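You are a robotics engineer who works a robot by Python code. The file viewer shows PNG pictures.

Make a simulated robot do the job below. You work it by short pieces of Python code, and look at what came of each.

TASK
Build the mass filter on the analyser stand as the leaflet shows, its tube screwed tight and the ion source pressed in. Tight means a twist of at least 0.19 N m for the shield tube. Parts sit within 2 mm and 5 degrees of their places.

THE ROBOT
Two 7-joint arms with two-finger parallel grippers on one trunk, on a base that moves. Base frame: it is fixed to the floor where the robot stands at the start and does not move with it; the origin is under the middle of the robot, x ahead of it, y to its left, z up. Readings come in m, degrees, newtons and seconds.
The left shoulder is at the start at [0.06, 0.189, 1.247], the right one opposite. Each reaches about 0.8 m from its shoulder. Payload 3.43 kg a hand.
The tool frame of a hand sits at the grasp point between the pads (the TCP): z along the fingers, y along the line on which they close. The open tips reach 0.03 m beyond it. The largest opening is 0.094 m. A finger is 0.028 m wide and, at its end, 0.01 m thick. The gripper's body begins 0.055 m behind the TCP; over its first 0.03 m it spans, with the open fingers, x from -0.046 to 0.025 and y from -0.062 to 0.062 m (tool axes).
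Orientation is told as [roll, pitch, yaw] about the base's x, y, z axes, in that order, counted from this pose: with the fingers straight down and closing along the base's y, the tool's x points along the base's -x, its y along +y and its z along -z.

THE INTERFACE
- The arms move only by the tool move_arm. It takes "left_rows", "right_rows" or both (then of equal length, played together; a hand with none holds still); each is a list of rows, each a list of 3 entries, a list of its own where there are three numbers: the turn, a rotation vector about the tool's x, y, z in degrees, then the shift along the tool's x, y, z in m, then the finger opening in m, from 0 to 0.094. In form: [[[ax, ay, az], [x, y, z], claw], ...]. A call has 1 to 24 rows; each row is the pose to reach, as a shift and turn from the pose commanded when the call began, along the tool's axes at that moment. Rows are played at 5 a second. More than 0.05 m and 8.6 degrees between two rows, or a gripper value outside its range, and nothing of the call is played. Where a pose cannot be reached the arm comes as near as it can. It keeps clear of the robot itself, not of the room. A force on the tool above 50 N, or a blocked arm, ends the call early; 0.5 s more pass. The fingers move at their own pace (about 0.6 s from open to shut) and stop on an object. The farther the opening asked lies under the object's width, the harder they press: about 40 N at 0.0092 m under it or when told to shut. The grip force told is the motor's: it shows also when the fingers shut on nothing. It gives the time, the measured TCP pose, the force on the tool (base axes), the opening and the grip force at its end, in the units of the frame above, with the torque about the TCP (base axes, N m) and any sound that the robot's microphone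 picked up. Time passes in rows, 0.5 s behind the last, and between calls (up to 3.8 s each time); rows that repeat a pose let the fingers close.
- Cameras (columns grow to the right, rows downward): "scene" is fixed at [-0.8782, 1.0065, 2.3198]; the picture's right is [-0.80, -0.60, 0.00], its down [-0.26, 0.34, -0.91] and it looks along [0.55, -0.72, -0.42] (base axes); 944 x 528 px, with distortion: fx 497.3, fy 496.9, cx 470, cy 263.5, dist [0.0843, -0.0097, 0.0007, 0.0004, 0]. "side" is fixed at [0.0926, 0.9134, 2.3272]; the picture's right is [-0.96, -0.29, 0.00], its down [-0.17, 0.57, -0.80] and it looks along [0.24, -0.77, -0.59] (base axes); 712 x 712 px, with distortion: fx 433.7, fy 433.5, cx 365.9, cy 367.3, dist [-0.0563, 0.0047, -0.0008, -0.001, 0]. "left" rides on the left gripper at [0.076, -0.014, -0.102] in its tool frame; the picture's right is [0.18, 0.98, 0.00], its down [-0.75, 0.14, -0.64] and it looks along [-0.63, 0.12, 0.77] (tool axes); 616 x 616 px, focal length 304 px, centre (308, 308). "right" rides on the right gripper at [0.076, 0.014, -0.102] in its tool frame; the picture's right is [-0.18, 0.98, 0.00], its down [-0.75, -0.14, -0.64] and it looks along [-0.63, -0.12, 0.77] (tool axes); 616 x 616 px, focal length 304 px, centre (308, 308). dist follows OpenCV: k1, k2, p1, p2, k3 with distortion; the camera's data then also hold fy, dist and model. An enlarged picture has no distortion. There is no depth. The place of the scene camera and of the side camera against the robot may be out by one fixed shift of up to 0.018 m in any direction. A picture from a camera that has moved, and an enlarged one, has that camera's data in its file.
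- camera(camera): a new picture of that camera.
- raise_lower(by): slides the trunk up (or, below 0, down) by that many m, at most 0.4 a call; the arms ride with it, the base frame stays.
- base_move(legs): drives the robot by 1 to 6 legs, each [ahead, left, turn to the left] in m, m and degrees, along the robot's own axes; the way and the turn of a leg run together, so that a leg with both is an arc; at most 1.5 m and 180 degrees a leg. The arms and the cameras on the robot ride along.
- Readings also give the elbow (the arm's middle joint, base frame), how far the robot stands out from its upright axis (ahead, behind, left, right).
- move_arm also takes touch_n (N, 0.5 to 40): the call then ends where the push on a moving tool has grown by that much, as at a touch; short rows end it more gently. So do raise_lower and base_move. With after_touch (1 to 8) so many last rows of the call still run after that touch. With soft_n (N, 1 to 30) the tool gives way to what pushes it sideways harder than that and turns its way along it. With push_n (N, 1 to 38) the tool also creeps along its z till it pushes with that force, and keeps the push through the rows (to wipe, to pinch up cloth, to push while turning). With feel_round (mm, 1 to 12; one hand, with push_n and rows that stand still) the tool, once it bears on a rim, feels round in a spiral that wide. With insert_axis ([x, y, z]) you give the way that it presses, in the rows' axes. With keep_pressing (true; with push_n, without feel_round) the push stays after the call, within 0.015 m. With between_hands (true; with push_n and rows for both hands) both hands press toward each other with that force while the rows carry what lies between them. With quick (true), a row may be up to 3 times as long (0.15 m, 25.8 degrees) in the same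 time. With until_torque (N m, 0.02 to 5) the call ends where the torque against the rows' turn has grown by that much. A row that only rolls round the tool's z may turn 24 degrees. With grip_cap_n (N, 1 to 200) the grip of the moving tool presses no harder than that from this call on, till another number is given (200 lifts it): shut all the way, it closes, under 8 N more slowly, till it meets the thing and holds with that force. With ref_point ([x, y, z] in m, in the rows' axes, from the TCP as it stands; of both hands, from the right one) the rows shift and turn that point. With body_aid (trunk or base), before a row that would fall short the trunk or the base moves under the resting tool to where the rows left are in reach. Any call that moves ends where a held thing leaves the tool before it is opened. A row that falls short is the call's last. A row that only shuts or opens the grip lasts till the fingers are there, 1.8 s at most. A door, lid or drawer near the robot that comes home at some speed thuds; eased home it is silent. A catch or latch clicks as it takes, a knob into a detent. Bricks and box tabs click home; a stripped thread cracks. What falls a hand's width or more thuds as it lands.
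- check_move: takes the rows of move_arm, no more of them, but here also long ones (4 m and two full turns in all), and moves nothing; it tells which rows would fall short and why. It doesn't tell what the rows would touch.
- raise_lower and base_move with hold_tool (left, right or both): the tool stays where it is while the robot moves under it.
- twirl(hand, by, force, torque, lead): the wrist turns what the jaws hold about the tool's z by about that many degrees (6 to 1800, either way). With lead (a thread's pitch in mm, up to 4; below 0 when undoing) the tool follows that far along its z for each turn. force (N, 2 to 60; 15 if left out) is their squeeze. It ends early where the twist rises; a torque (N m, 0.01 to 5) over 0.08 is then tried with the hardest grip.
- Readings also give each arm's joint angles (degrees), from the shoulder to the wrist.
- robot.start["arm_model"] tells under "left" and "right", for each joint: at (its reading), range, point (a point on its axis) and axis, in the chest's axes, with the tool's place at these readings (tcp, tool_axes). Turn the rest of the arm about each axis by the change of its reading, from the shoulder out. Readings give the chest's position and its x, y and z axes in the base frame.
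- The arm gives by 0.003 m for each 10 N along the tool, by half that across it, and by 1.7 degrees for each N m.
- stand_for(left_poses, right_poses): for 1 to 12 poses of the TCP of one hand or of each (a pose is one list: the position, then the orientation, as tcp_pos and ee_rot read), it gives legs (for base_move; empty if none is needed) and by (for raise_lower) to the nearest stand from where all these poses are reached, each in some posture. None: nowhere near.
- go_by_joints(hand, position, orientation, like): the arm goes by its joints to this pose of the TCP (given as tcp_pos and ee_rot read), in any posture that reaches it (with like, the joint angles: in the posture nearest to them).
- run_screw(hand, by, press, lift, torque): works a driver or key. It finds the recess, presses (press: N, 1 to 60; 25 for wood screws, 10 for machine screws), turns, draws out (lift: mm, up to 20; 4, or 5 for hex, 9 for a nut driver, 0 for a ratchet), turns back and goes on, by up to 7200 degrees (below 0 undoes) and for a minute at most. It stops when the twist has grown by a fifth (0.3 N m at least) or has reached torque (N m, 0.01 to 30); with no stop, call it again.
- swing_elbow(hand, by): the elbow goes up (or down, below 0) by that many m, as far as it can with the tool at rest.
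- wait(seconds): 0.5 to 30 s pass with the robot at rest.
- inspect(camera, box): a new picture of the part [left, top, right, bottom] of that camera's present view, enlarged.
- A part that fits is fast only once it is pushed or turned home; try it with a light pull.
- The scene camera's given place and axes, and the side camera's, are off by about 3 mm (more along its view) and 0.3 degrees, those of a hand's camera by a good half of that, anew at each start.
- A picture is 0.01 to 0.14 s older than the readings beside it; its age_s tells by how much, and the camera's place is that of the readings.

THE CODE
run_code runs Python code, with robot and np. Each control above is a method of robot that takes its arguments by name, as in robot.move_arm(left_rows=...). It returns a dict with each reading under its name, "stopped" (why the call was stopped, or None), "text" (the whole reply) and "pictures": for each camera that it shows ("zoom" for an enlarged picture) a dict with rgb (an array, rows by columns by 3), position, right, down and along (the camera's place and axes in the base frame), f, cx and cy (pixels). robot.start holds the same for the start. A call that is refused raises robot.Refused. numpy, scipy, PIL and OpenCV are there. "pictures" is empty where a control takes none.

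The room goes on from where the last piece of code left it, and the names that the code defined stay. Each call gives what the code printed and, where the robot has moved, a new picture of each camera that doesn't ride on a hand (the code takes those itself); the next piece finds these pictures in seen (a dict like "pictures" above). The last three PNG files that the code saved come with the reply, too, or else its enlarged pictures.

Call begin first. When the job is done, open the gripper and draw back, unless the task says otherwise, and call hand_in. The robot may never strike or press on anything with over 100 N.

Request:
begin()

```text
The code runs in /workdir/runs/start0.
clock: 0.0
left_tcp_pos: [0.3845, 0.334, 1.2097]
left_ee_rot: [0.0, 0.2, 0.0]
left_force: [0.3, 0.2, 0.0]
left_torque: [0.0, 0.02, 0.01]
left_width: 0.0941
left_grip_force: 0.1
left_joint angles: [23.9, 12.8, 3.5, 109.1, 0.0, 54.6, -23.9]
left_elbow: [0.1639, 0.2355, 1.5479]
right_tcp_pos: [0.3494, -0.0245, 1.2071]
right_ee_rot: [0.0, 0.2, 0.0]
right_force: [1.1, 0.1, 0.6]
right_torque: [0.0, -0.01, 0.02]
right_width: 0.0938
right_grip_force: 0.1
right_joint angles: [-29.6, 6.2, 10.1, 111.0, 0.0, 52.8, 29.6]
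right_elbow: [0.1424, -0.1399, 1.5464]
trunk travel left (down, up): [-0.819, 0.171]
robot x, y, heading: [0.001, 0.0028, -0.3]
stands out: [0.436, 0.23, 0.395, 0.277]
chest position: [0.0016, 0.0012, 1.2458]
chest axes: [[1.0, 0.0, -0.001], [0.0, 1.0, -0.0008], [0.001, 0.0008, 1.0]]
at 0 s; pictures: scene, side
```

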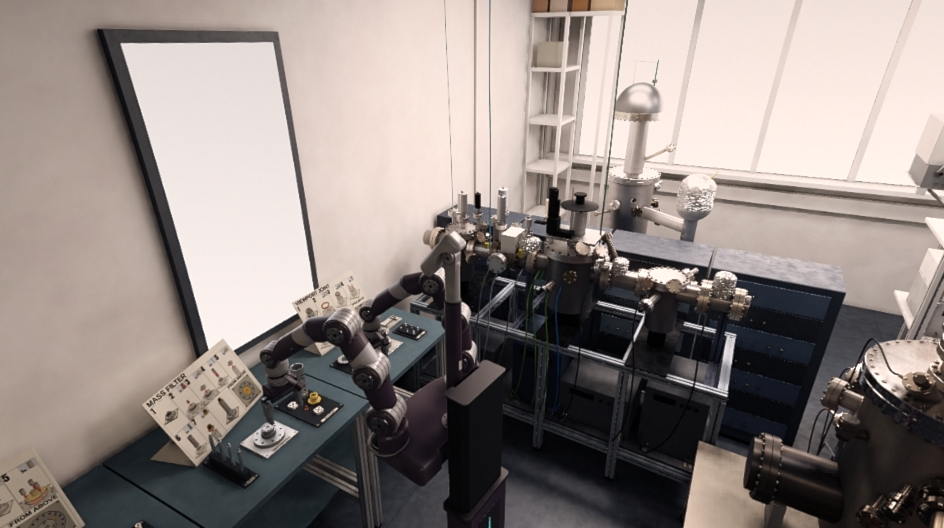

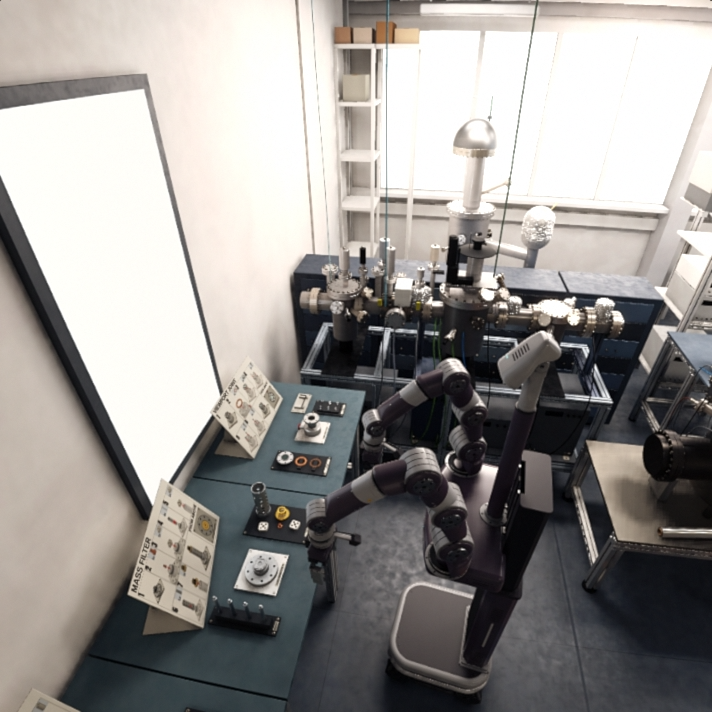

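```python
import numpy as np, cv2
from PIL import Image
def save(p,name):
    Image.fromarray(p['rgb'] if isinstance(p,dict) else p).save(name)
r=robot.inspect(camera='scene',box=[135,330,275,470]); save(r['pictures']['zoom'],'a.png')
r=robot.inspect(camera='side',box=[115,470,235,640]); save(r['pictures']['zoom'],'b.png')
r=robot.inspect(camera='side',box=[190,470,330,650]); save(r['pictures']['zoom'],'c.png')
print(r['text'])
print(robot.start.keys())
print(robot.start['arm_model'])
```

```text
3.75 times; it has an f, cx and cy of its own
dict_keys(['stopped', 'text', 'clock', 'left_tcp_pos', 'left_ee_rot', 'left_force', 'left_torque', 'left_width', 'left_grip_force', 'left_joint angles', 'left_elbow', 'right_tcp_pos', 'right_ee_rot', 'right_force', 'right_torque', 'right_width', 'right_grip_force', 'right_joint angles', 'right_elbow', 'trunk travel left (down, up)', 'robot x, y, heading', 'stands out', 'chest position', 'chest axes', 'pictures', 'arm_model'])
{'left': {'at': [23.94, 12.84, 3.48, 109.09, -0.01, 54.59, -23.94], 'range': [[-129.0, 129.0], [-18.0, 155.0], [-26.0, 95.0], [2.0, 147.0], [-164.0, 164.0], [-115.0, 55.0], [-172.0, 172.0]], 'point': [[0.0588, 0.188, -0.0994], [0.0587, 0.1879, 0.0006], [0.0908, 0.2021, 0.1554], [0.1618, 0.2336, 0.2982], [0.2447, 0.2704, 0.2764], [0.3818, 0.3313, 0.17], [0.3819, 0.3313, 0.1]], 'axis': [[-0.001, -0.0008, 1.0], [-0.4057, 0.914, 0.0003], [-0.4057, 0.914, 0.0003], [-0.4057, 0.914, 0.0003], [-0.7455, -0.3311, 0.5785], [-0.4057, 0.914, 0.0004], [-0.0009, -0.0008, 1.0]], 'slides': [False, False, False, False, False, False, False], 'tcp': [0.382, 0.3314, -0.035], 'tool_axes': [[-1.0, 0.0, -0.0009], [0.0, 1.0, 0.0008], [0.0009, 0.0008, -1.0]]}, 'right': {'at': [-29.56, 6.2, 10.08, 110.96, 0.0, 52.77, 29.55], 'range': [[-129.0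, 129.0], [-18.0, 155.0], [-26.0, 95.0], [2.0, 147.0], [-164.0, 164.0], [-115.0, 55.0], [-172.0, 172.0]], 'point': [[0.0588, -0.1897, -0.0997], [0.0587, -0.1898, 0.0003], [0.0735, -0.1814, 0.1582], [0.141, -0.1432, 0.3009], [0.2192, -0.0988, 0.2763], [0.3467, -0.0265, 0.1652], [0.3468, -0.0264, 0.0952]], 'axis': [[0.001, 0.0008, -1.0], [-0.4933, 0.8698, 0.0002], [-0.4933, 0.8698, 0.0002], [-0.4933, 0.8698, 0.0002], [0.6932, 0.3932, -0.6041], [-0.4933, 0.8698, 0.0001], [0.0009, 0.0007, -1.0]], 'slides': [False, False, False, False, False, False, False], 'tcp': [0.3469, -0.0263, -0.0398], 'tool_axes': [[-1.0, -0.0001, -0.0009], [-0.0001, 1.0, 0.0007], [0.0009, 0.0007, -1.0]]}}
at 0 s; pictures: a.png, b.png, c.png
```

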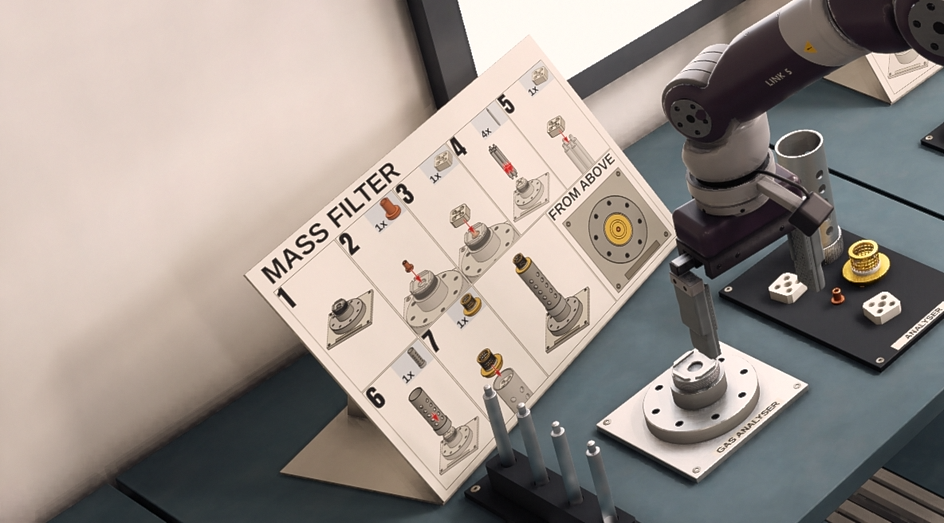

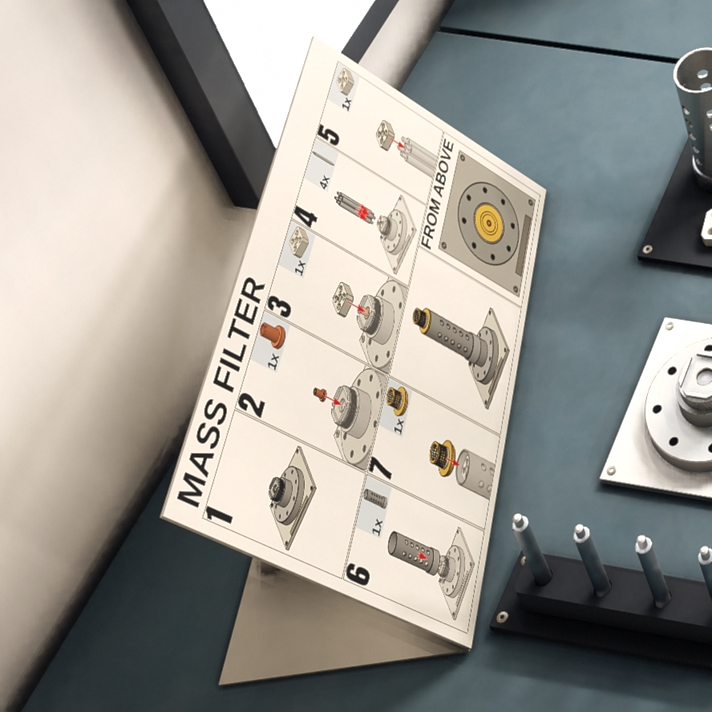

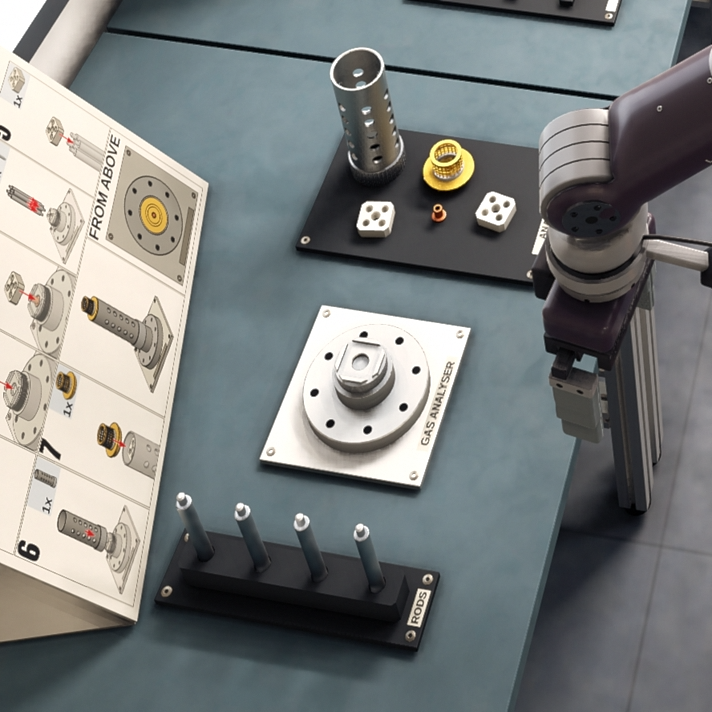

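```python
r=robot.inspect(camera='scene',box=[175,350,245,420]); save(r['pictures']['zoom'],'a.png')
r=robot.camera(camera='left'); save(r['pictures']['left'],'b.png'); print(r['text']); print({k:v for k,v in r['pictures']['left'].items() if k!='rgb'})
r=robot.camera(camera='right'); save(r['pictures']['right'],'c.png')
print({k:v for k,v in robot.start['pictures']['side'].items() if k!='rgb'})
```

```text
taken
{'position': array([0.3081, 0.3182, 1.3137]), 'right': array([-1.826e-01,  9.832e-01,  9.000e-04]), 'down': array([0.7543, 0.1395, 0.6416]), 'along': array([ 0.6306,  0.1178, -0.767 ]), 'f': 304.4, 'cx': 308.0, 'cy': 308.0, 'age_s': 0.036}
{'position': array([0.0926, 0.9134, 2.3272]), 'right': array([-0.9556, -0.2945,  0.    ]), 'down': array([-0.1749,  0.5675, -0.8046]), 'along': array([ 0.237 , -0.7689, -0.5938]), 'f': 433.7, 'cx': 365.9, 'cy': 367.3, 'fy': 433.5, 'dist': array([-0.0563,  0.0047, -0.0008, -0.001 ,  0.    ]), 'model': 'radial', 'age_s': 0.056}
at 0 s; pictures: a.png, b.png, c.png
```

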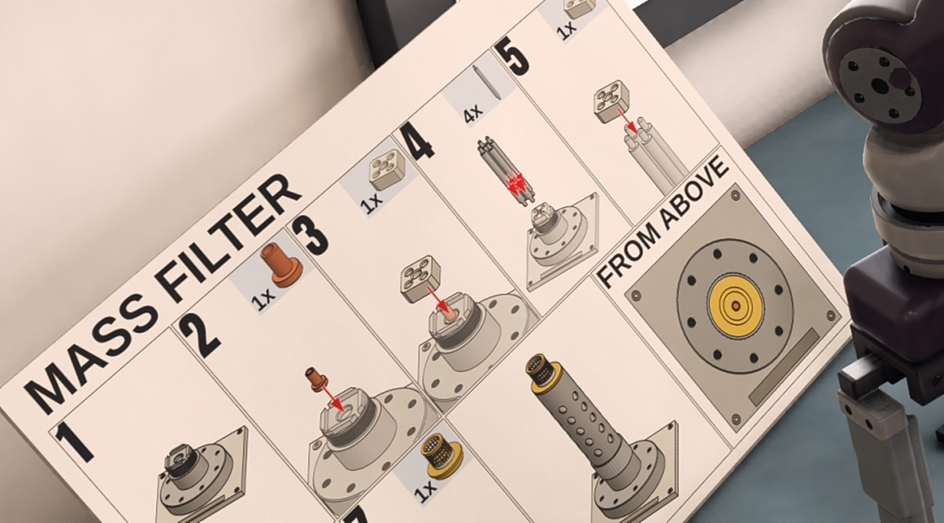

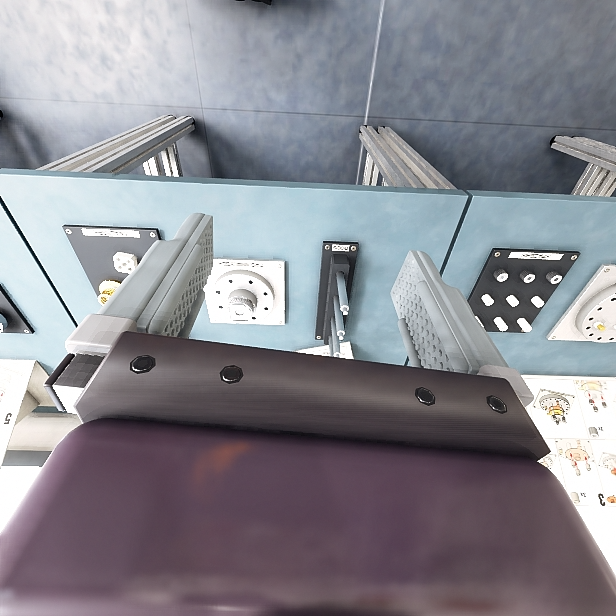

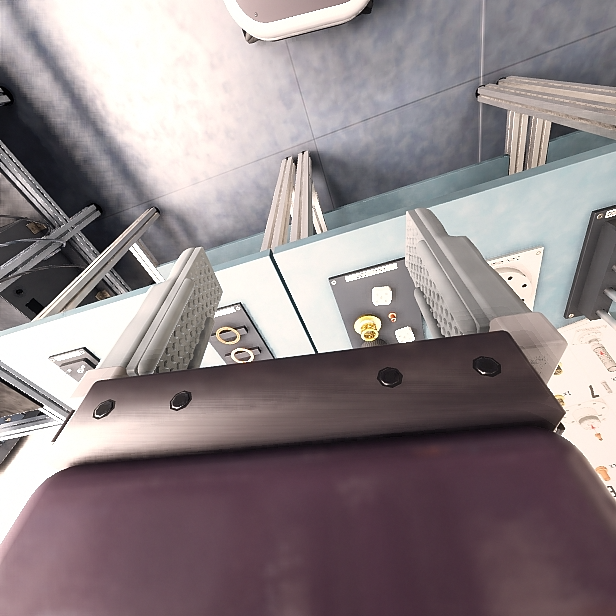

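```python
from scipy.spatial.transform import Rotation as Rot
import pickle, time
def ray(p,u,v):
    if 'dist' in p and p['dist'] is not None:
        K=np.array([[p['f'],0,p['cx']],[0,p.get('fy',p['f']),p['cy']],[0,0,1.]])
        x,y=cv2.undistortPoints(np.array([[[u,v]]],float),K,np.array(p['dist'],float))[0,0]
    else:
        x=(u-p['cx'])/p['f']; y=(v-p['cy'])/p.get('fy',p['f'])
    d=np.array(p['along'])+x*np.array(p['right'])+y*np.array(p['down'])
    return np.array(p['position'],float), d/np.linalg.norm(d)
def proj(p,P):
    P=np.atleast_2d(P)-np.array(p['position'])
    z=P@p['along']; x=P@p['right']/z; y=P@p['down']/z
    if 'dist' in p and p['dist'] is not None:
        k1,k2,p1,p2,k3=p['dist']; r2=x*x+y*y; s=1+k1*r2+k2*r2**2+k3*r2**3
        x,y=x*s+2*p1*x*y+p2*(r2+2*x*x), y*s+p1*(r2+2*y*y)+2*p2*x*y
    return np.stack([x*p['f']+p['cx'],y*p.get('fy',p['f'])+p['cy']],-1).squeeze()
def onz(p,u,v,z):
    o,d=ray(p,u,v); return o+d*(z-o[2])/d[2]
def tri(obs):
    A=np.zeros((3,3));b=np.zeros(3);rs=[]
    for p,u,v in obs:
        o,d=ray(p,u,v);M=np.eye(3)-np.outer(d,d);A+=M;b+=M@o;rs.append((o,M))
    X=np.linalg.solve(A,b)
    return X,[round(float(np.linalg.norm(M@(X-o))*1000),2) for o,M in rs]
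np.set_printoptions(precision=4,suppress=True,linewidth=150)
sc=robot.inspect(camera='scene',box=[135,330,275,470])['pictures']['zoom']
sd=robot.inspect(camera='side',box=[190,470,330,650])['pictures']['zoom']
L=robot.camera(camera='left')['pictures']['left']
print(tri([(sc,695,366),(sd,361,361),(L,240,315)]))
print('plate corner', tri([(sc,697,473),(sd,413,476)]),tri([(sc,607,424),(sd,270,452)]),tri([(sc,797,386),(sd,460,334)]))
print('tube top',tri([(sc,799,143),(sd,357,68)]))
print('spacers',tri([(sc,787,283),(sd,376,213)]),tri([(sc,882,303),(sd,496,206)]))
print('cup',tri([(sc,838,291),(sd,438,208)]))
print('src',tri([(sc,864,248),(sd,446,151)]))
for a,b in [((487,389),(183,496)),((521,407),(241,507)),((555,425),(301,518)),((591,445),(361,528))]:
    print('rod',tri([(sc,*a),(sd,*b)]))
```

```text
(array([0.6796, 0.2671, 0.8978]), [4.57, 3.14, 7.32])
plate corner (array([0.6051, 0.324 , 0.8352]), [1.49, 1.49]) (array([0.7384, 0.3435, 0.837 ]), [1.3, 1.3]) (array([0.6211, 0.1922, 0.8421]), [1.13, 1.13])
tube top (array([0.7849, 0.0457, 1.0005]), [1.32, 1.32])
spacers (array([0.7539, 0.1078, 0.8568]), [2.08, 2.08]) (array([0.6415, 0.0631, 0.8554]), [1.46, 1.46])
cup (array([0.6969, 0.0819, 0.8557]), [0.68, 0.68])
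src (array([0.7092, 0.0328, 0.879 ]), [1.16, 1.16])
rod (array([0.7291, 0.4476, 0.9706]), [2.27, 2.27])
rod (array([0.6797, 0.4407, 0.9705]), [1.69, 1.69])
rod (array([0.628 , 0.4349, 0.9735]), [1.48, 1.48])
rod (array([0.5792, 0.427 , 0.9716]), [1.59, 1.59])
at 0 s; pictures: 008_zoom.png, 009_zoom.png
```

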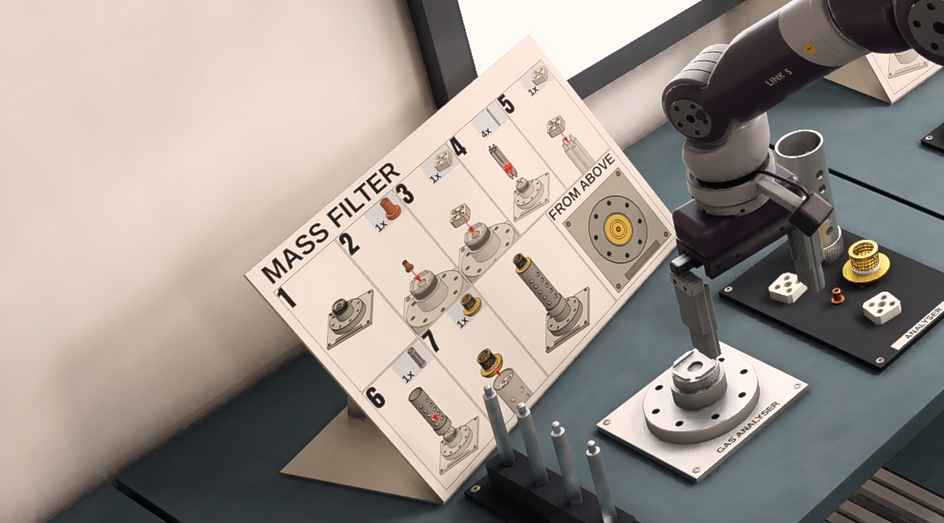

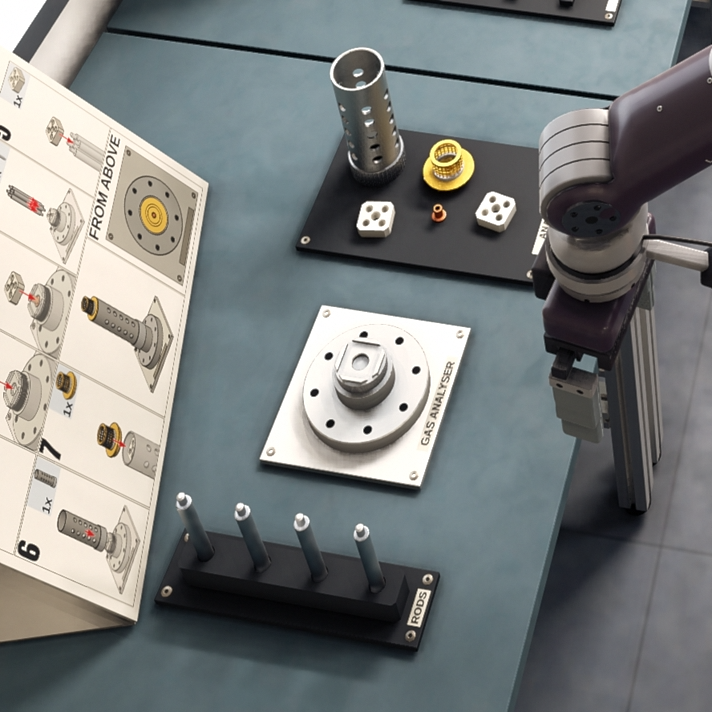

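```python
S=robot.camera(camera='side')['pictures']['side']
for uv in [(288,700),(310,600),(330,500),(365,392)]: print('edge',onz(S,*uv,0.835))
for uv in [(390,650),(403,590),(420,583),(485,690),(400,668)]: print('base',onz(S,*uv,0.2))
for uv in [(331,600)]: print('leg',onz(S,*uv,0.0))
for uv in [(190,125),(370,130),(558,143)]: print('legL',onz(L,*uv,0.0))
for uv in [(0,172),(300,184),(466,192),(616,198)]: print('edgeL',onz(L,*uv,0.835))
R_=robot.camera(camera='right')['pictures']['right']
for uv in [(250,40),(350,22),(300,35)]: print('baseR',onz(R_,*uv,0.2),onz(R_,*uv,0.1))
for uv in [(300,155),(485,92),(155,212)]: print('legR',onz(R_,*uv,0.0))
r=robot.inspect(camera='side',box=[280,440,570,712]); save(r['pictures']['zoom'],'a.png')
r=robot.inspect(camera='scene',box=[280,330,540,528]); save(r['pictures']['zoom'],'b.png')
print(robot.stand_for(left_poses=[[0.68,0.267,0.9,0,0,0],[0.68,0.267,1.2,0,0,0],[0.73,0.45,0.95,0,0,0]],right_poses=[[0.68,0.267,0.9,0,0,0],[0.68,0.267,1.2,0,0,0],[0.785,0.045,0.95,0,0,0],[0.755,0.108,0.86,0,0,0]]))
```

```text
edge [0.4249 0.5971 0.835 ]
edge [0.4772 0.3072 0.835 ]
edge [ 0.5582 -0.0964  0.835 ]
edge [ 0.6268 -0.8034  0.835 ]
base [0.2145 0.1513 0.2   ]
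base [ 0.2231 -0.1312  0.2   ]
base [ 0.1502 -0.1901  0.2   ]
base [-0.2079  0.1902  0.2   ]
base [0.1546 0.2089 0.2   ]
leg [ 0.5865 -0.0653  0.    ]
legL [ 0.5905 -0.0774  0.    ]
legL [0.4833 0.5902 0.    ]
legL [0.3927 1.3202 0.    ]
edgeL [ 0.5252 -0.1082  0.835 ]
edgeL [0.4608 0.3346 0.835 ]
edgeL [0.4257 0.5904 0.835 ]
edgeL [0.3912 0.8277 0.835 ]
baseR [ 0.215  -0.1629  0.2   ] [ 0.2098 -0.1766  0.1   ]
baseR [0.2296 0.1094 0.2   ] [0.2258 0.1202 0.1   ]
baseR [ 0.2303 -0.0264  0.2   ] [ 0.2265 -0.0278  0.1   ]
legR [ 0.5682 -0.1003  0.    ]
legR [0.4891 0.5798 0.    ]
legR [ 0.677  -0.7796  0.    ]
{'stopped': None, 'text': 'legs: [[0.3, 0.15, 0.0]]\nby: 0.1', 'legs': [[0.3, 0.15, 0.0]], 'by': 0.1, 'pictures': {}}
at 0 s; pictures: scene, side, a.png, b.png
```

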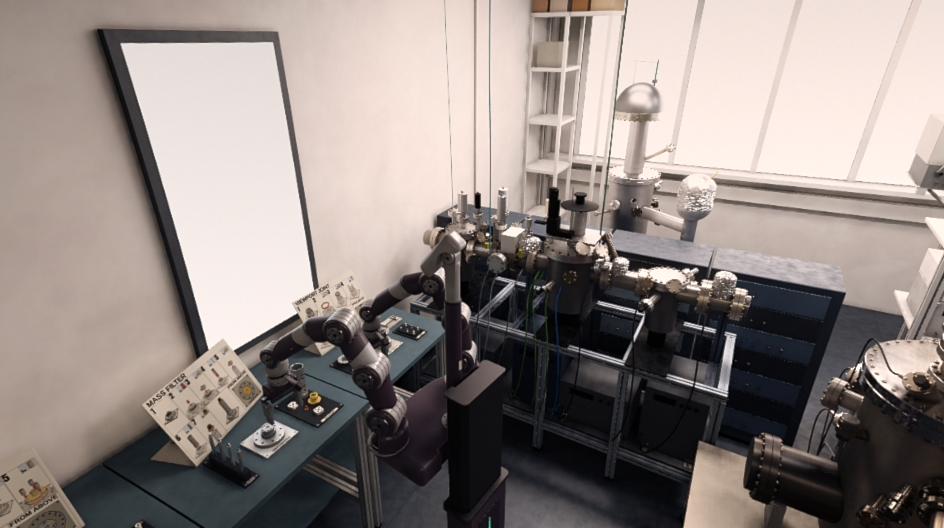

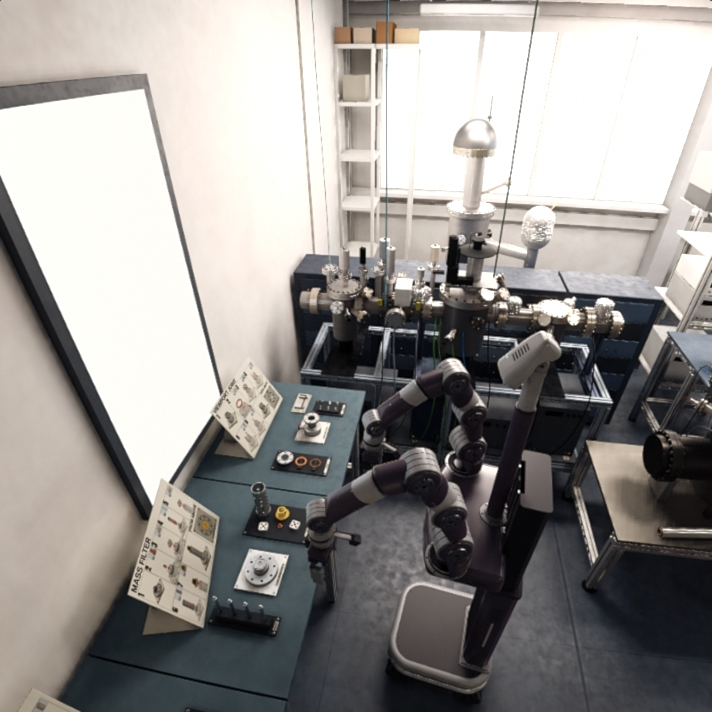

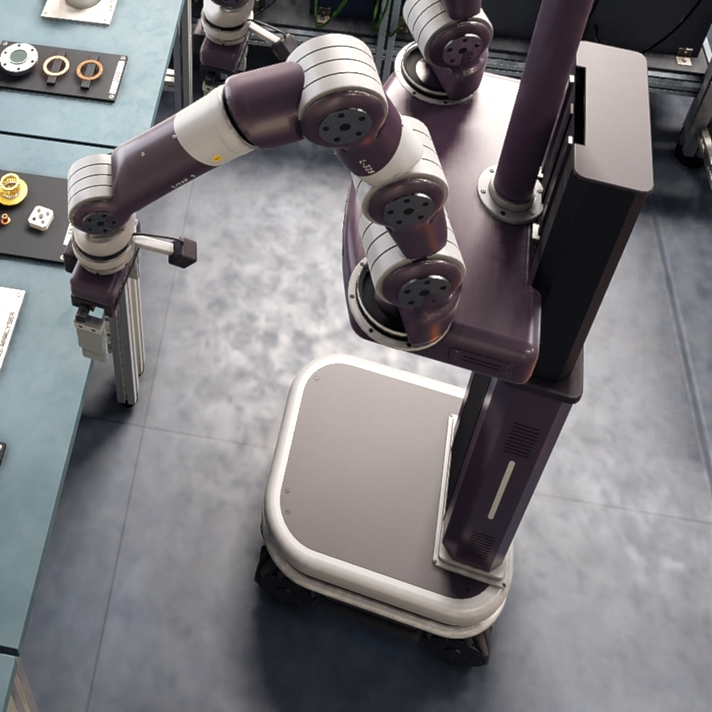

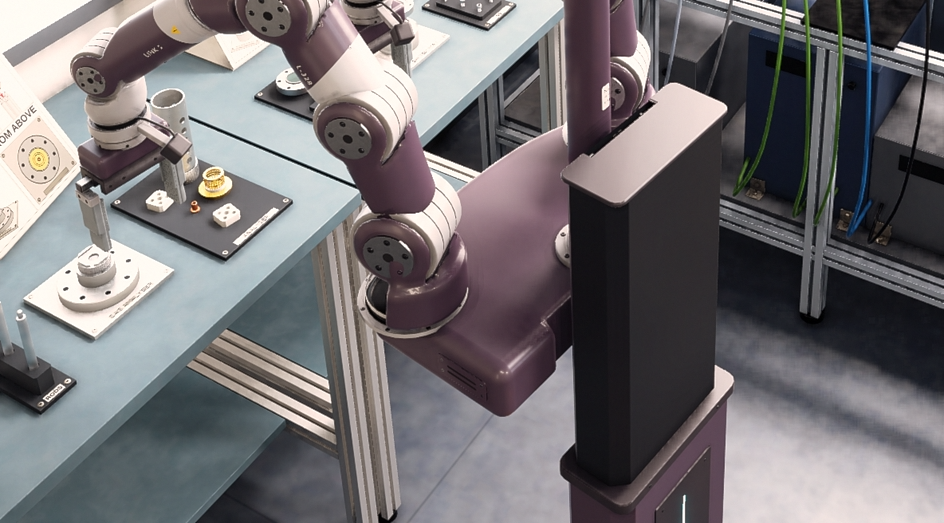

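```python
r=robot.raise_lower(by=0.11); print(r['stopped'])
r=robot.base_move(legs=[[0,0,8.5],[0,0.16,0],[0.23,0,0]]); print(r['text'])
L=robot.camera(camera='left')['pictures']['left']; save(L,'a.png')
R_=robot.camera(camera='right')['pictures']['right']; save(R_,'b.png')
```

```text
None
clock: 5.9
left_tcp_pos: [0.5345, 0.5768, 1.3192]
left_ee_rot: [-0.1, 0.2, 8.2]
left_force: [0.1, 0.1, -0.5]
left_torque: [-0.01, 0.03, 0.01]
left_width: 0.0941
left_grip_force: 0.2
left_joint angles: [23.9, 13.1, 2.7, 109.1, 0.0, 55.2, -23.9]
left_elbow: [0.3269, 0.4441, 1.6527]
right_tcp_pos: [0.5518, 0.2174, 1.3151]
right_ee_rot: [-0.1, 0.2, 8.3]
right_force: [0.5, -0.3, 0.0]
right_torque: [0.0, 0.02, 0.0]
right_width: 0.0938
right_grip_force: 0.0
right_joint angles: [-29.5, 5.9, 10.4, 110.3, 0.0, 53.4, 29.5]
right_elbow: [0.3597, 0.0687, 1.6543]
trunk travel left (down, up): [-0.926, 0.064]
robot x, y, heading: [0.204, 0.1929, 8.2]
stands out: [0.438, 0.262, 0.396, 0.277]
chest position: [0.2031, 0.1935, 1.3533]
chest axes: [[0.9897, 0.1429, -0.0026], [-0.1429, 0.9897, -0.0009], [0.0025, 0.0013, 1.0]]
at 6 s; pictures: scene, side, a.png, b.png
```

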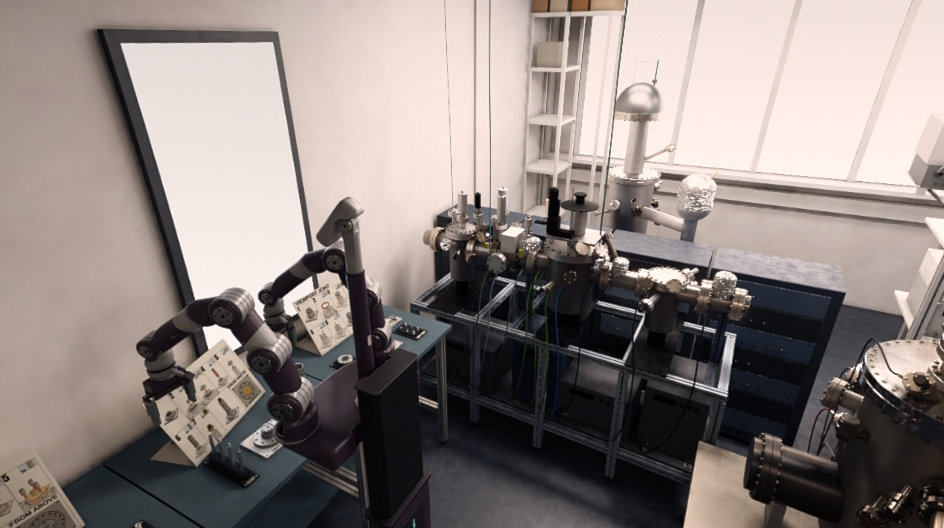

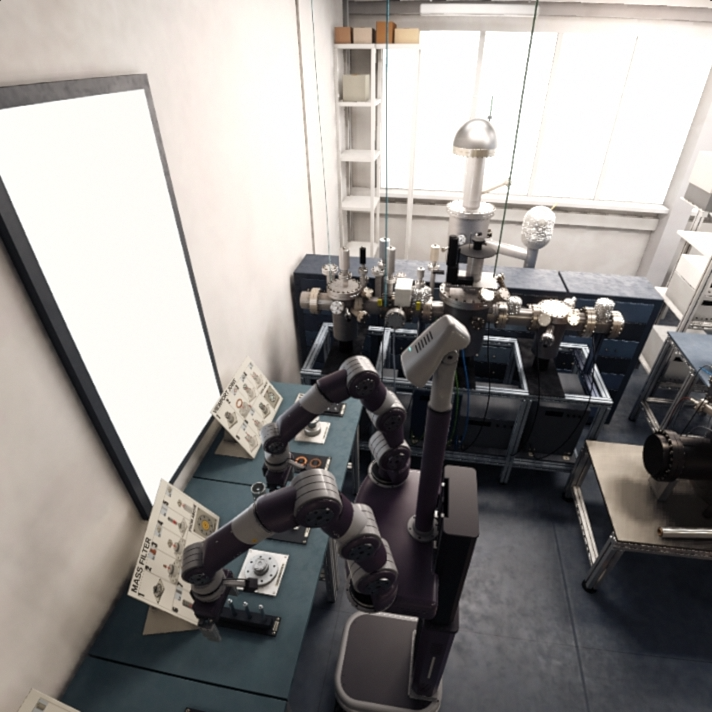

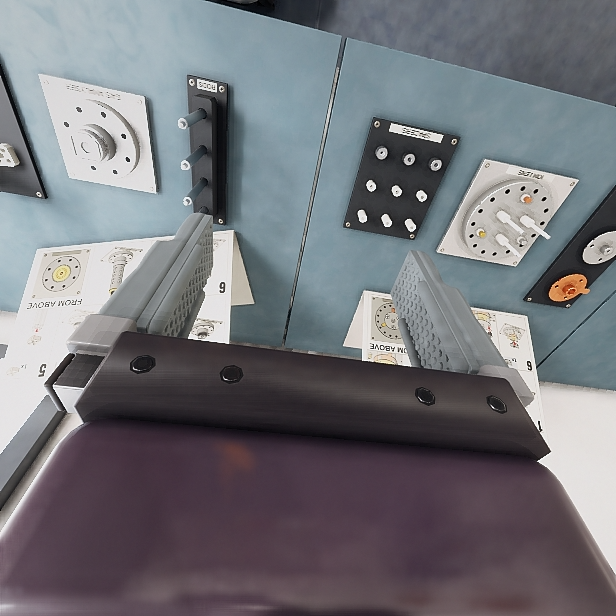

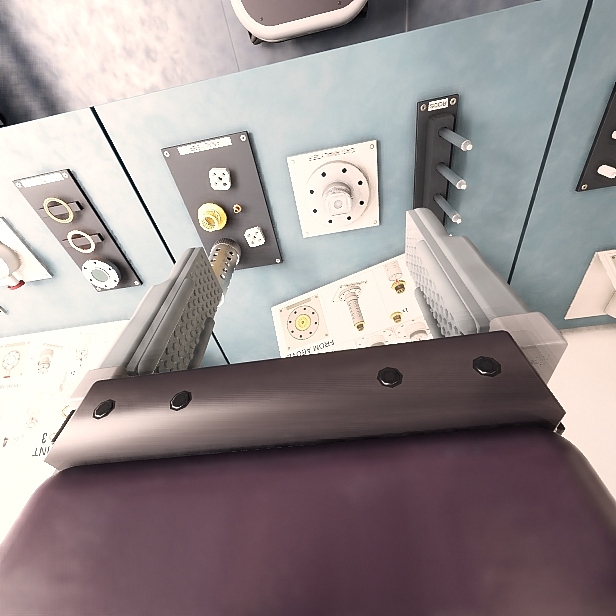

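```python
R0=np.diag([-1.,1,-1])
def Rof(rpy): return Rot.from_euler('xyz',rpy,degrees=True).as_matrix()@R0
def rpyof(R): return Rot.from_matrix(R@R0.T).as_euler('xyz',degrees=True)
ST={}
GW={'left':0.094,'right':0.094}
def upd(r):
    for k,v in r.items():
        if k!='pictures': ST[k]=v
    return r
upd(r)
def pose(h): return np.array(ST[h+'_tcp_pos'],float), Rof(ST[h+'_ee_rot'])
def brief(h):
    print(h,'t',ST['clock'],'pos',ST[h+'_tcp_pos'],'rot',ST[h+'_ee_rot'],'F',ST[h+'_force'],'T',ST[h+'_torque'],'w',ST[h+'_width'],'g',ST[h+'_grip_force'],'stop',ST['stopped'], 'chest z',ST['chest position'][2])
    extra=[l for l in ST['text'].split('\n') if not any(l.startswith(k) for k in ['clock','left_','right_','trunk travel','robot x','stands out','chest '])]
    if extra: print('   ',extra)
def mkrows(h,P,R,w,step=0.03,astep=7,hold=0,n=None):
    p0,Rc=pose(h)
    d=Rc.T@(np.array(P)-p0); rv=Rot.from_matrix(Rc.T@R).as_rotvec(degrees=True)
    if n is None: n=int(max(1,np.ceil(np.linalg.norm(d)/step),np.ceil(np.linalg.norm(rv)/astep)))
    rows=[[list(map(float,rv*(i+1)/n)),list(map(float,d*(i+1)/n)),float(w)] for i in range(n)]
    return rows+[rows[-1]]*hold
def goto(h,P=None,rpy=None,w=None,step=0.03,astep=7,hold=0,quiet=False,**kw):
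    p0,Rc=pose(h)
    if P is None: P=p0
    R=Rc if rpy is None else (Rof(rpy) if np.ndim(rpy)==1 else rpy)
    if w is not None: GW[h]=w
    for it in range(6):
        rows=mkrows(h,P,R,GW[h],step,astep,hold)
        r=upd(robot.move_arm(**{h+'_rows':rows[:24]},**kw))
        if r['stopped'] or len(rows)-hold<=24: break
    if not quiet or r['stopped']: brief(h)
    return r
def rel(h,d,w=None,step=0.01,hold=0,quiet=False,turn=None,**kw):
    # base-frame shift of the commanded pose
    p0,Rc=pose(h)
    if w is not None: GW[h]=w
    dd=Rc.T@np.array(d,float); rv=np.zeros(3) if turn is None else Rc.T@np.array(turn,float)
    n=int(min(24-hold,max(1,np.ceil(np.linalg.norm(dd)/step),np.ceil(np.linalg.norm(rv)/5))))
    rows=[[list(map(float,rv*(i+1)/n)),list(map(float,dd*(i+1)/n)),float(GW[h])] for i in range(n)]
    rows+= [rows[-1]]*hold
    r=upd(robot.move_arm(**{h+'_rows':rows},**kw))
    if not quiet or r['stopped']: brief(h)
    return r
def chk(h,P,rpy):
    rows=mkrows(h,P,Rof(rpy) if np.ndim(rpy)==1 else rpy,GW[h],0.1,20)
    print(robot.check_move(**{h+'_rows':rows})['text'])
def cam(h,name=None):
    p=robot.camera(camera=h)['pictures'][h]
    if name: save(p,name)
    return p
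def zoom(h,box,name=None):
    p=robot.inspect(camera=h,box=[int(b) for b in box])['pictures']['zoom']
    if name: save(p,name)
    return p
def zoomat(h,P,half,name=None):
    p=cam(h); u,v=proj(p,P); H,W=p['rgb'].shape[:2]
    u=np.clip(u,half,W-half); v=np.clip(v,half,H-half)
    return zoom(h,[u-half,v-half,u+half,v+half],name)
chk('right',[0.66,0.30,1.2],[0,-25,8.2])
chk('left',[0.62,0.40,1.2],[0,-25,8.2])
print(ST['text'][:10], type(ST['right_tcp_pos']), ST['right_tcp_pos'])
```

```text
every row is in reach
every row is in reach
clock: 5.9 <class 'list'> [0.5518, 0.2174, 1.3151]
at 6 s; pictures: scene, side
```

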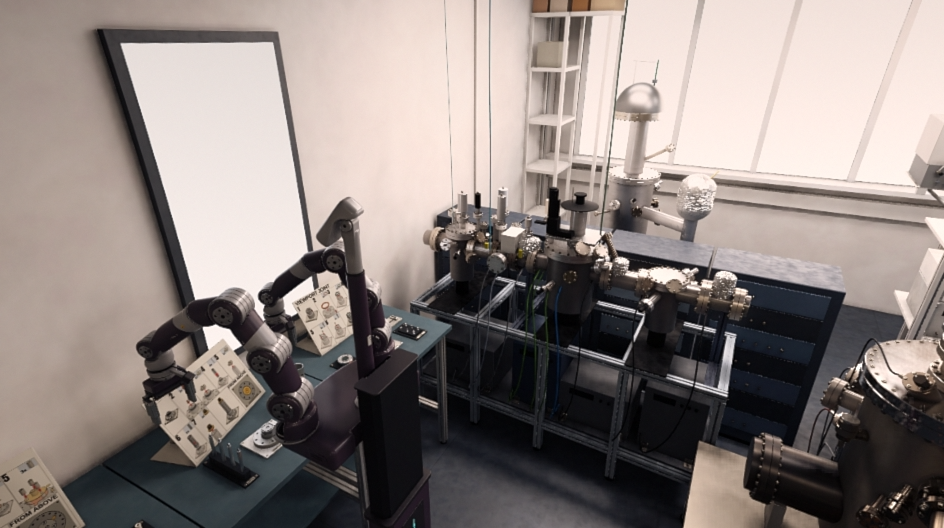

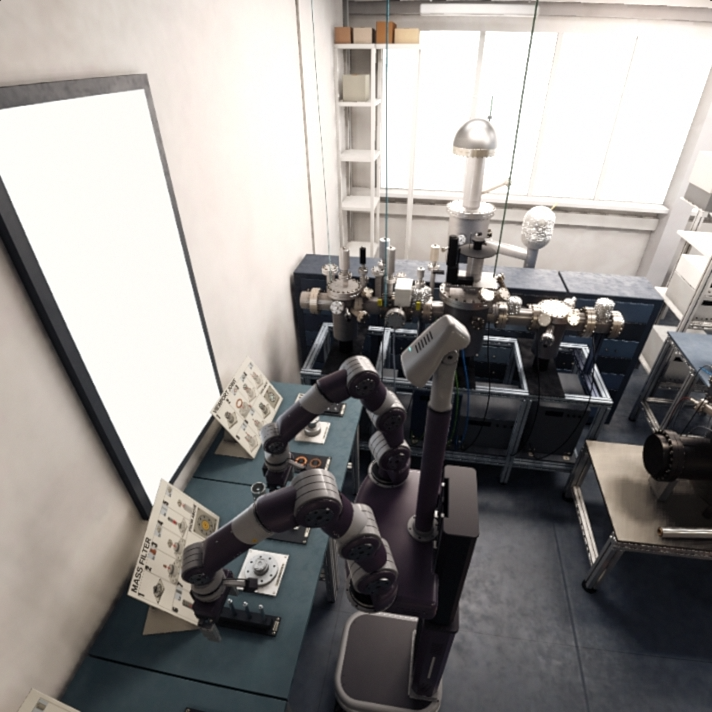

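```python
goto('right',[0.63,0.30,1.17],[0,-38,15])
p=cam('right'); Image.fromarray(p['rgb'][::-1,::-1]).save('a.png')
```

```text
right t 8.4 pos [0.6273, 0.2992, 1.1736] rot [0.1, -38.1, 14.9] F [0.1, 0.2, -0.5] T [0.05, -0.01, 0.04] w 0.0938 g 0.0 stop None chest z 1.3544
    ["right joints allow a turn about the tool's z of: [80.0, -330.0]"]
at 8 s; pictures: scene, side, a.png
```

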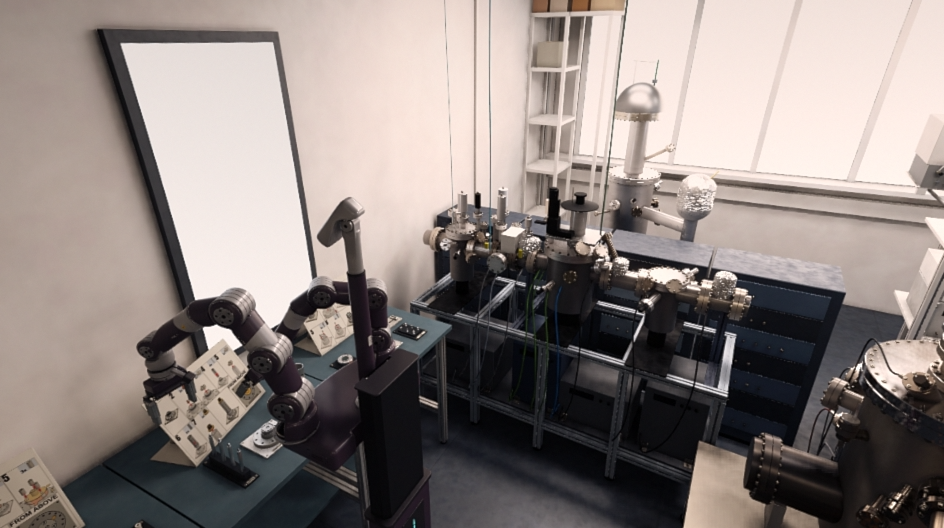

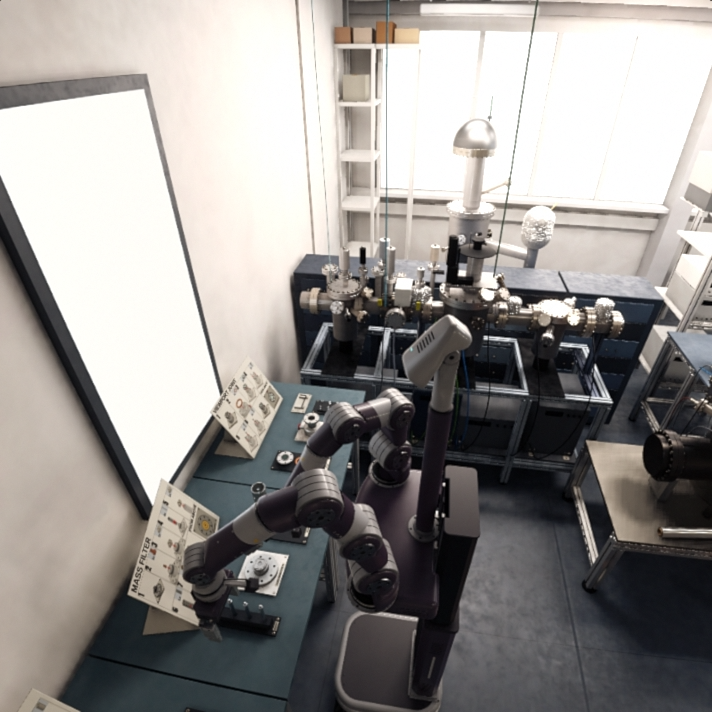

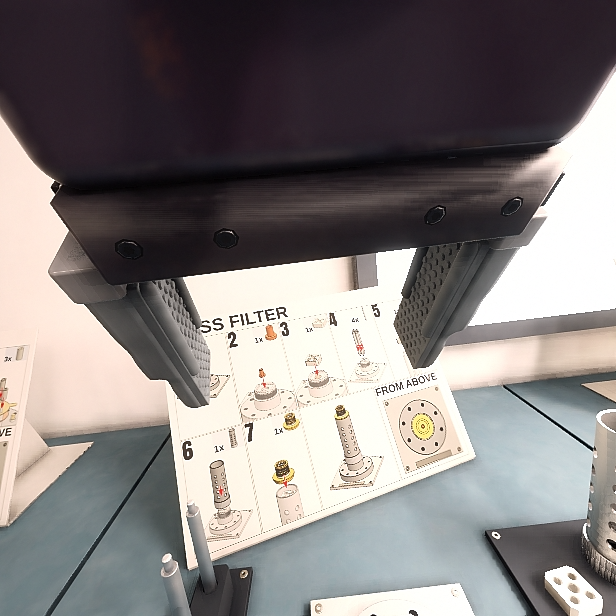

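```python
def zflip(h,box,name):
    l,t,r_,b=box
    p=zoom(h,[616-r_,616-b,616-l,616-t]); im=cv2.resize(p['rgb'][::-1,::-1].copy(),None,fx=1.5,fy=1.5,interpolation=cv2.INTER_CUBIC); Image.fromarray(im).save(name); return p
zflip('right',[225,310,345,430],'a.png')
zflip('right',[300,295,420,415],'b.png')
zflip('right',[180,400,330,550],'c.png')
```

```text
at 8 s; pictures: a.png, b.png, c.png
```

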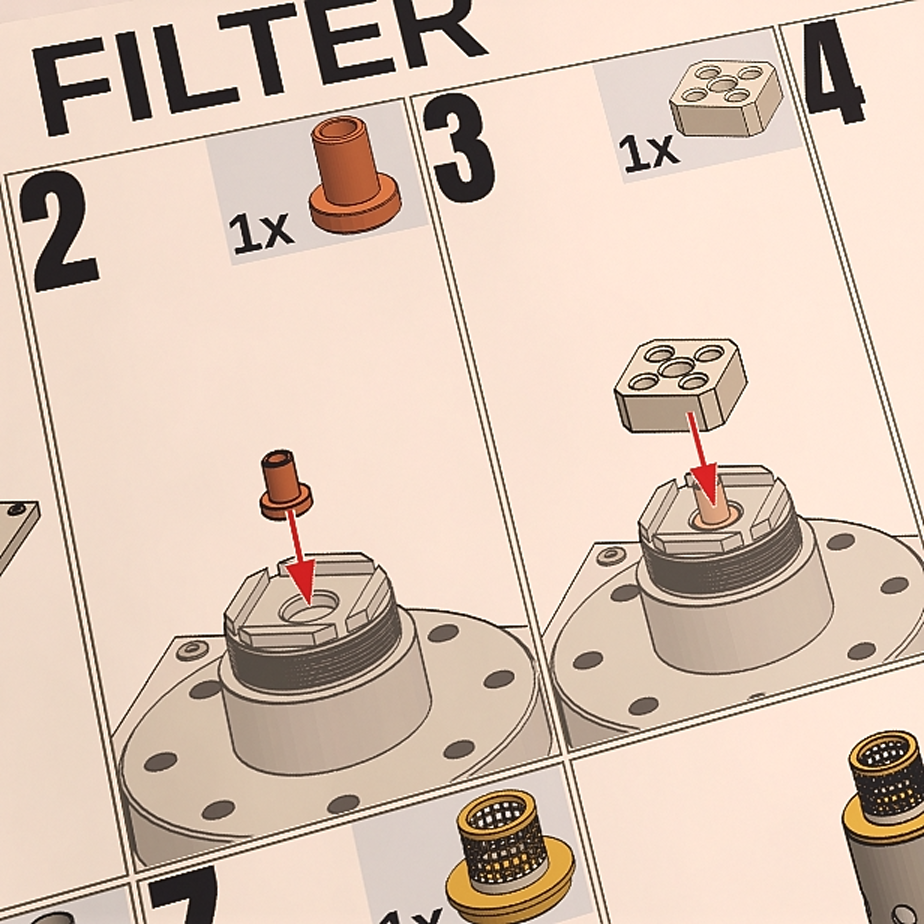

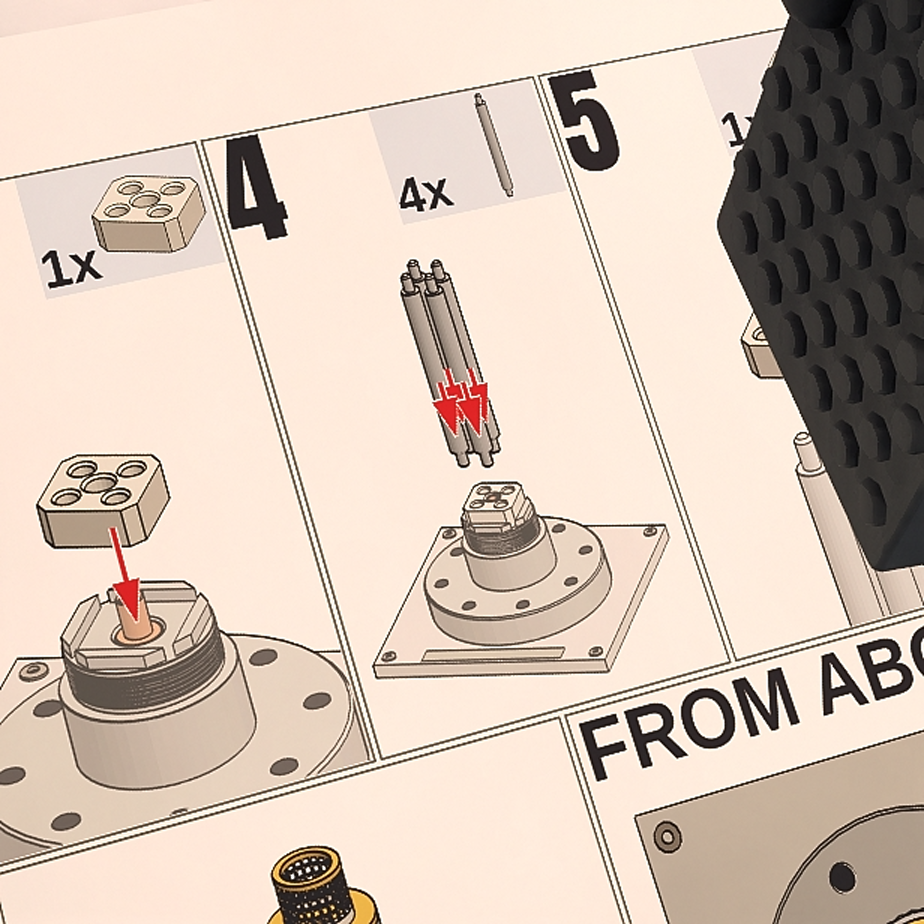

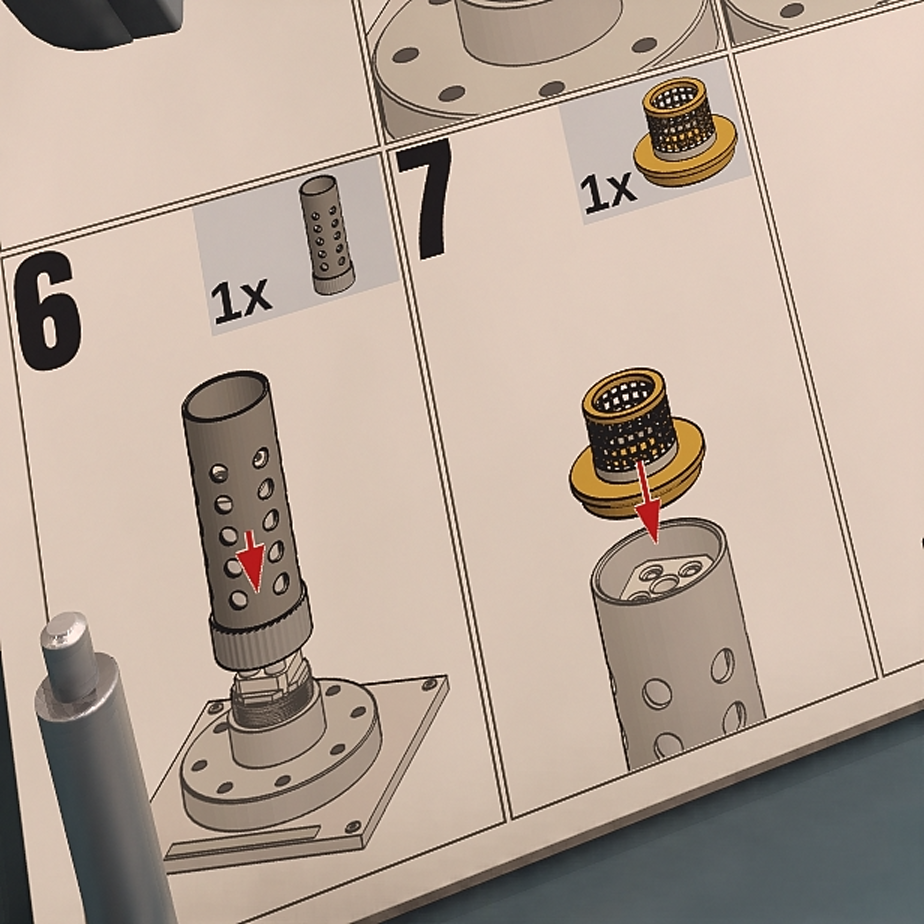

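```python
goto('right',[0.66,0.265,1.05],[0,0,8.2])
goto('right',[0.675,0.265,0.96],[0,0,8.2])
goto('right',[0.675,0.265,0.96],[0,0,8.2])
PIC={}
p=cam('right','a.png')
PIC['st1']=zoomat('right',[0.68,0.267,0.897],52,'b.png'); PIC['st1']['tool']=pose('right')
print({k:v for k,v in PIC['st1'].items() if k!='rgb'})
```

```text
right t 10.1 pos [0.6592, 0.261, 1.0469] rot [-0.1, 0.2, 7.9] F [-0.5, 0.7, 0.3] T [-0.01, 0.0, 0.0] w 0.0938 g 0.0 stop None chest z 1.3547
    ["right joints allow a turn about the tool's z of: [140.0, -200.0]"]
right t 11.3 pos [0.6741, 0.2678, 0.9618] rot [0.1, -0.2, 8.4] F [0.5, -0.1, 0.6] T [0.0, 0.04, -0.01] w 0.0938 g 0.1 stop None chest z 1.3537
    ["right joints allow a turn about the tool's z of: [140.0, -190.0]"]
right t 11.9 pos [0.6747, 0.2654, 0.9598] rot [0.1, -0.2, 8.4] F [-0.7, 0.6, 0.0] T [0.01, -0.02, 0.02] w 0.0938 g 0.0 stop None chest z 1.3537
    ["right joints allow a turn about the tool's z of: [140.0, -190.0]"]
{'position': array([0.5955, 0.268 , 1.0621]), 'right': array([ 0.039 ,  0.9993, -0.0013]), 'down': array([ 0.7635, -0.029 ,  0.6452]), 'along': array([ 0.6446, -0.0262, -0.764 ]), 'f': 1802.9, 'cx': 284.3, 'cy': 728.5, 'age_s': 0.032, 'tool': (array([0.6747, 0.2654, 0.9598]), array([[-0.9893, -0.1461,  0.0032],
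       [-0.1461,  0.9893,  0.0022],
       [-0.0035,  0.0017, -1.    ]]))}
at 12 s; pictures: scene, side, a.png, b.png
```

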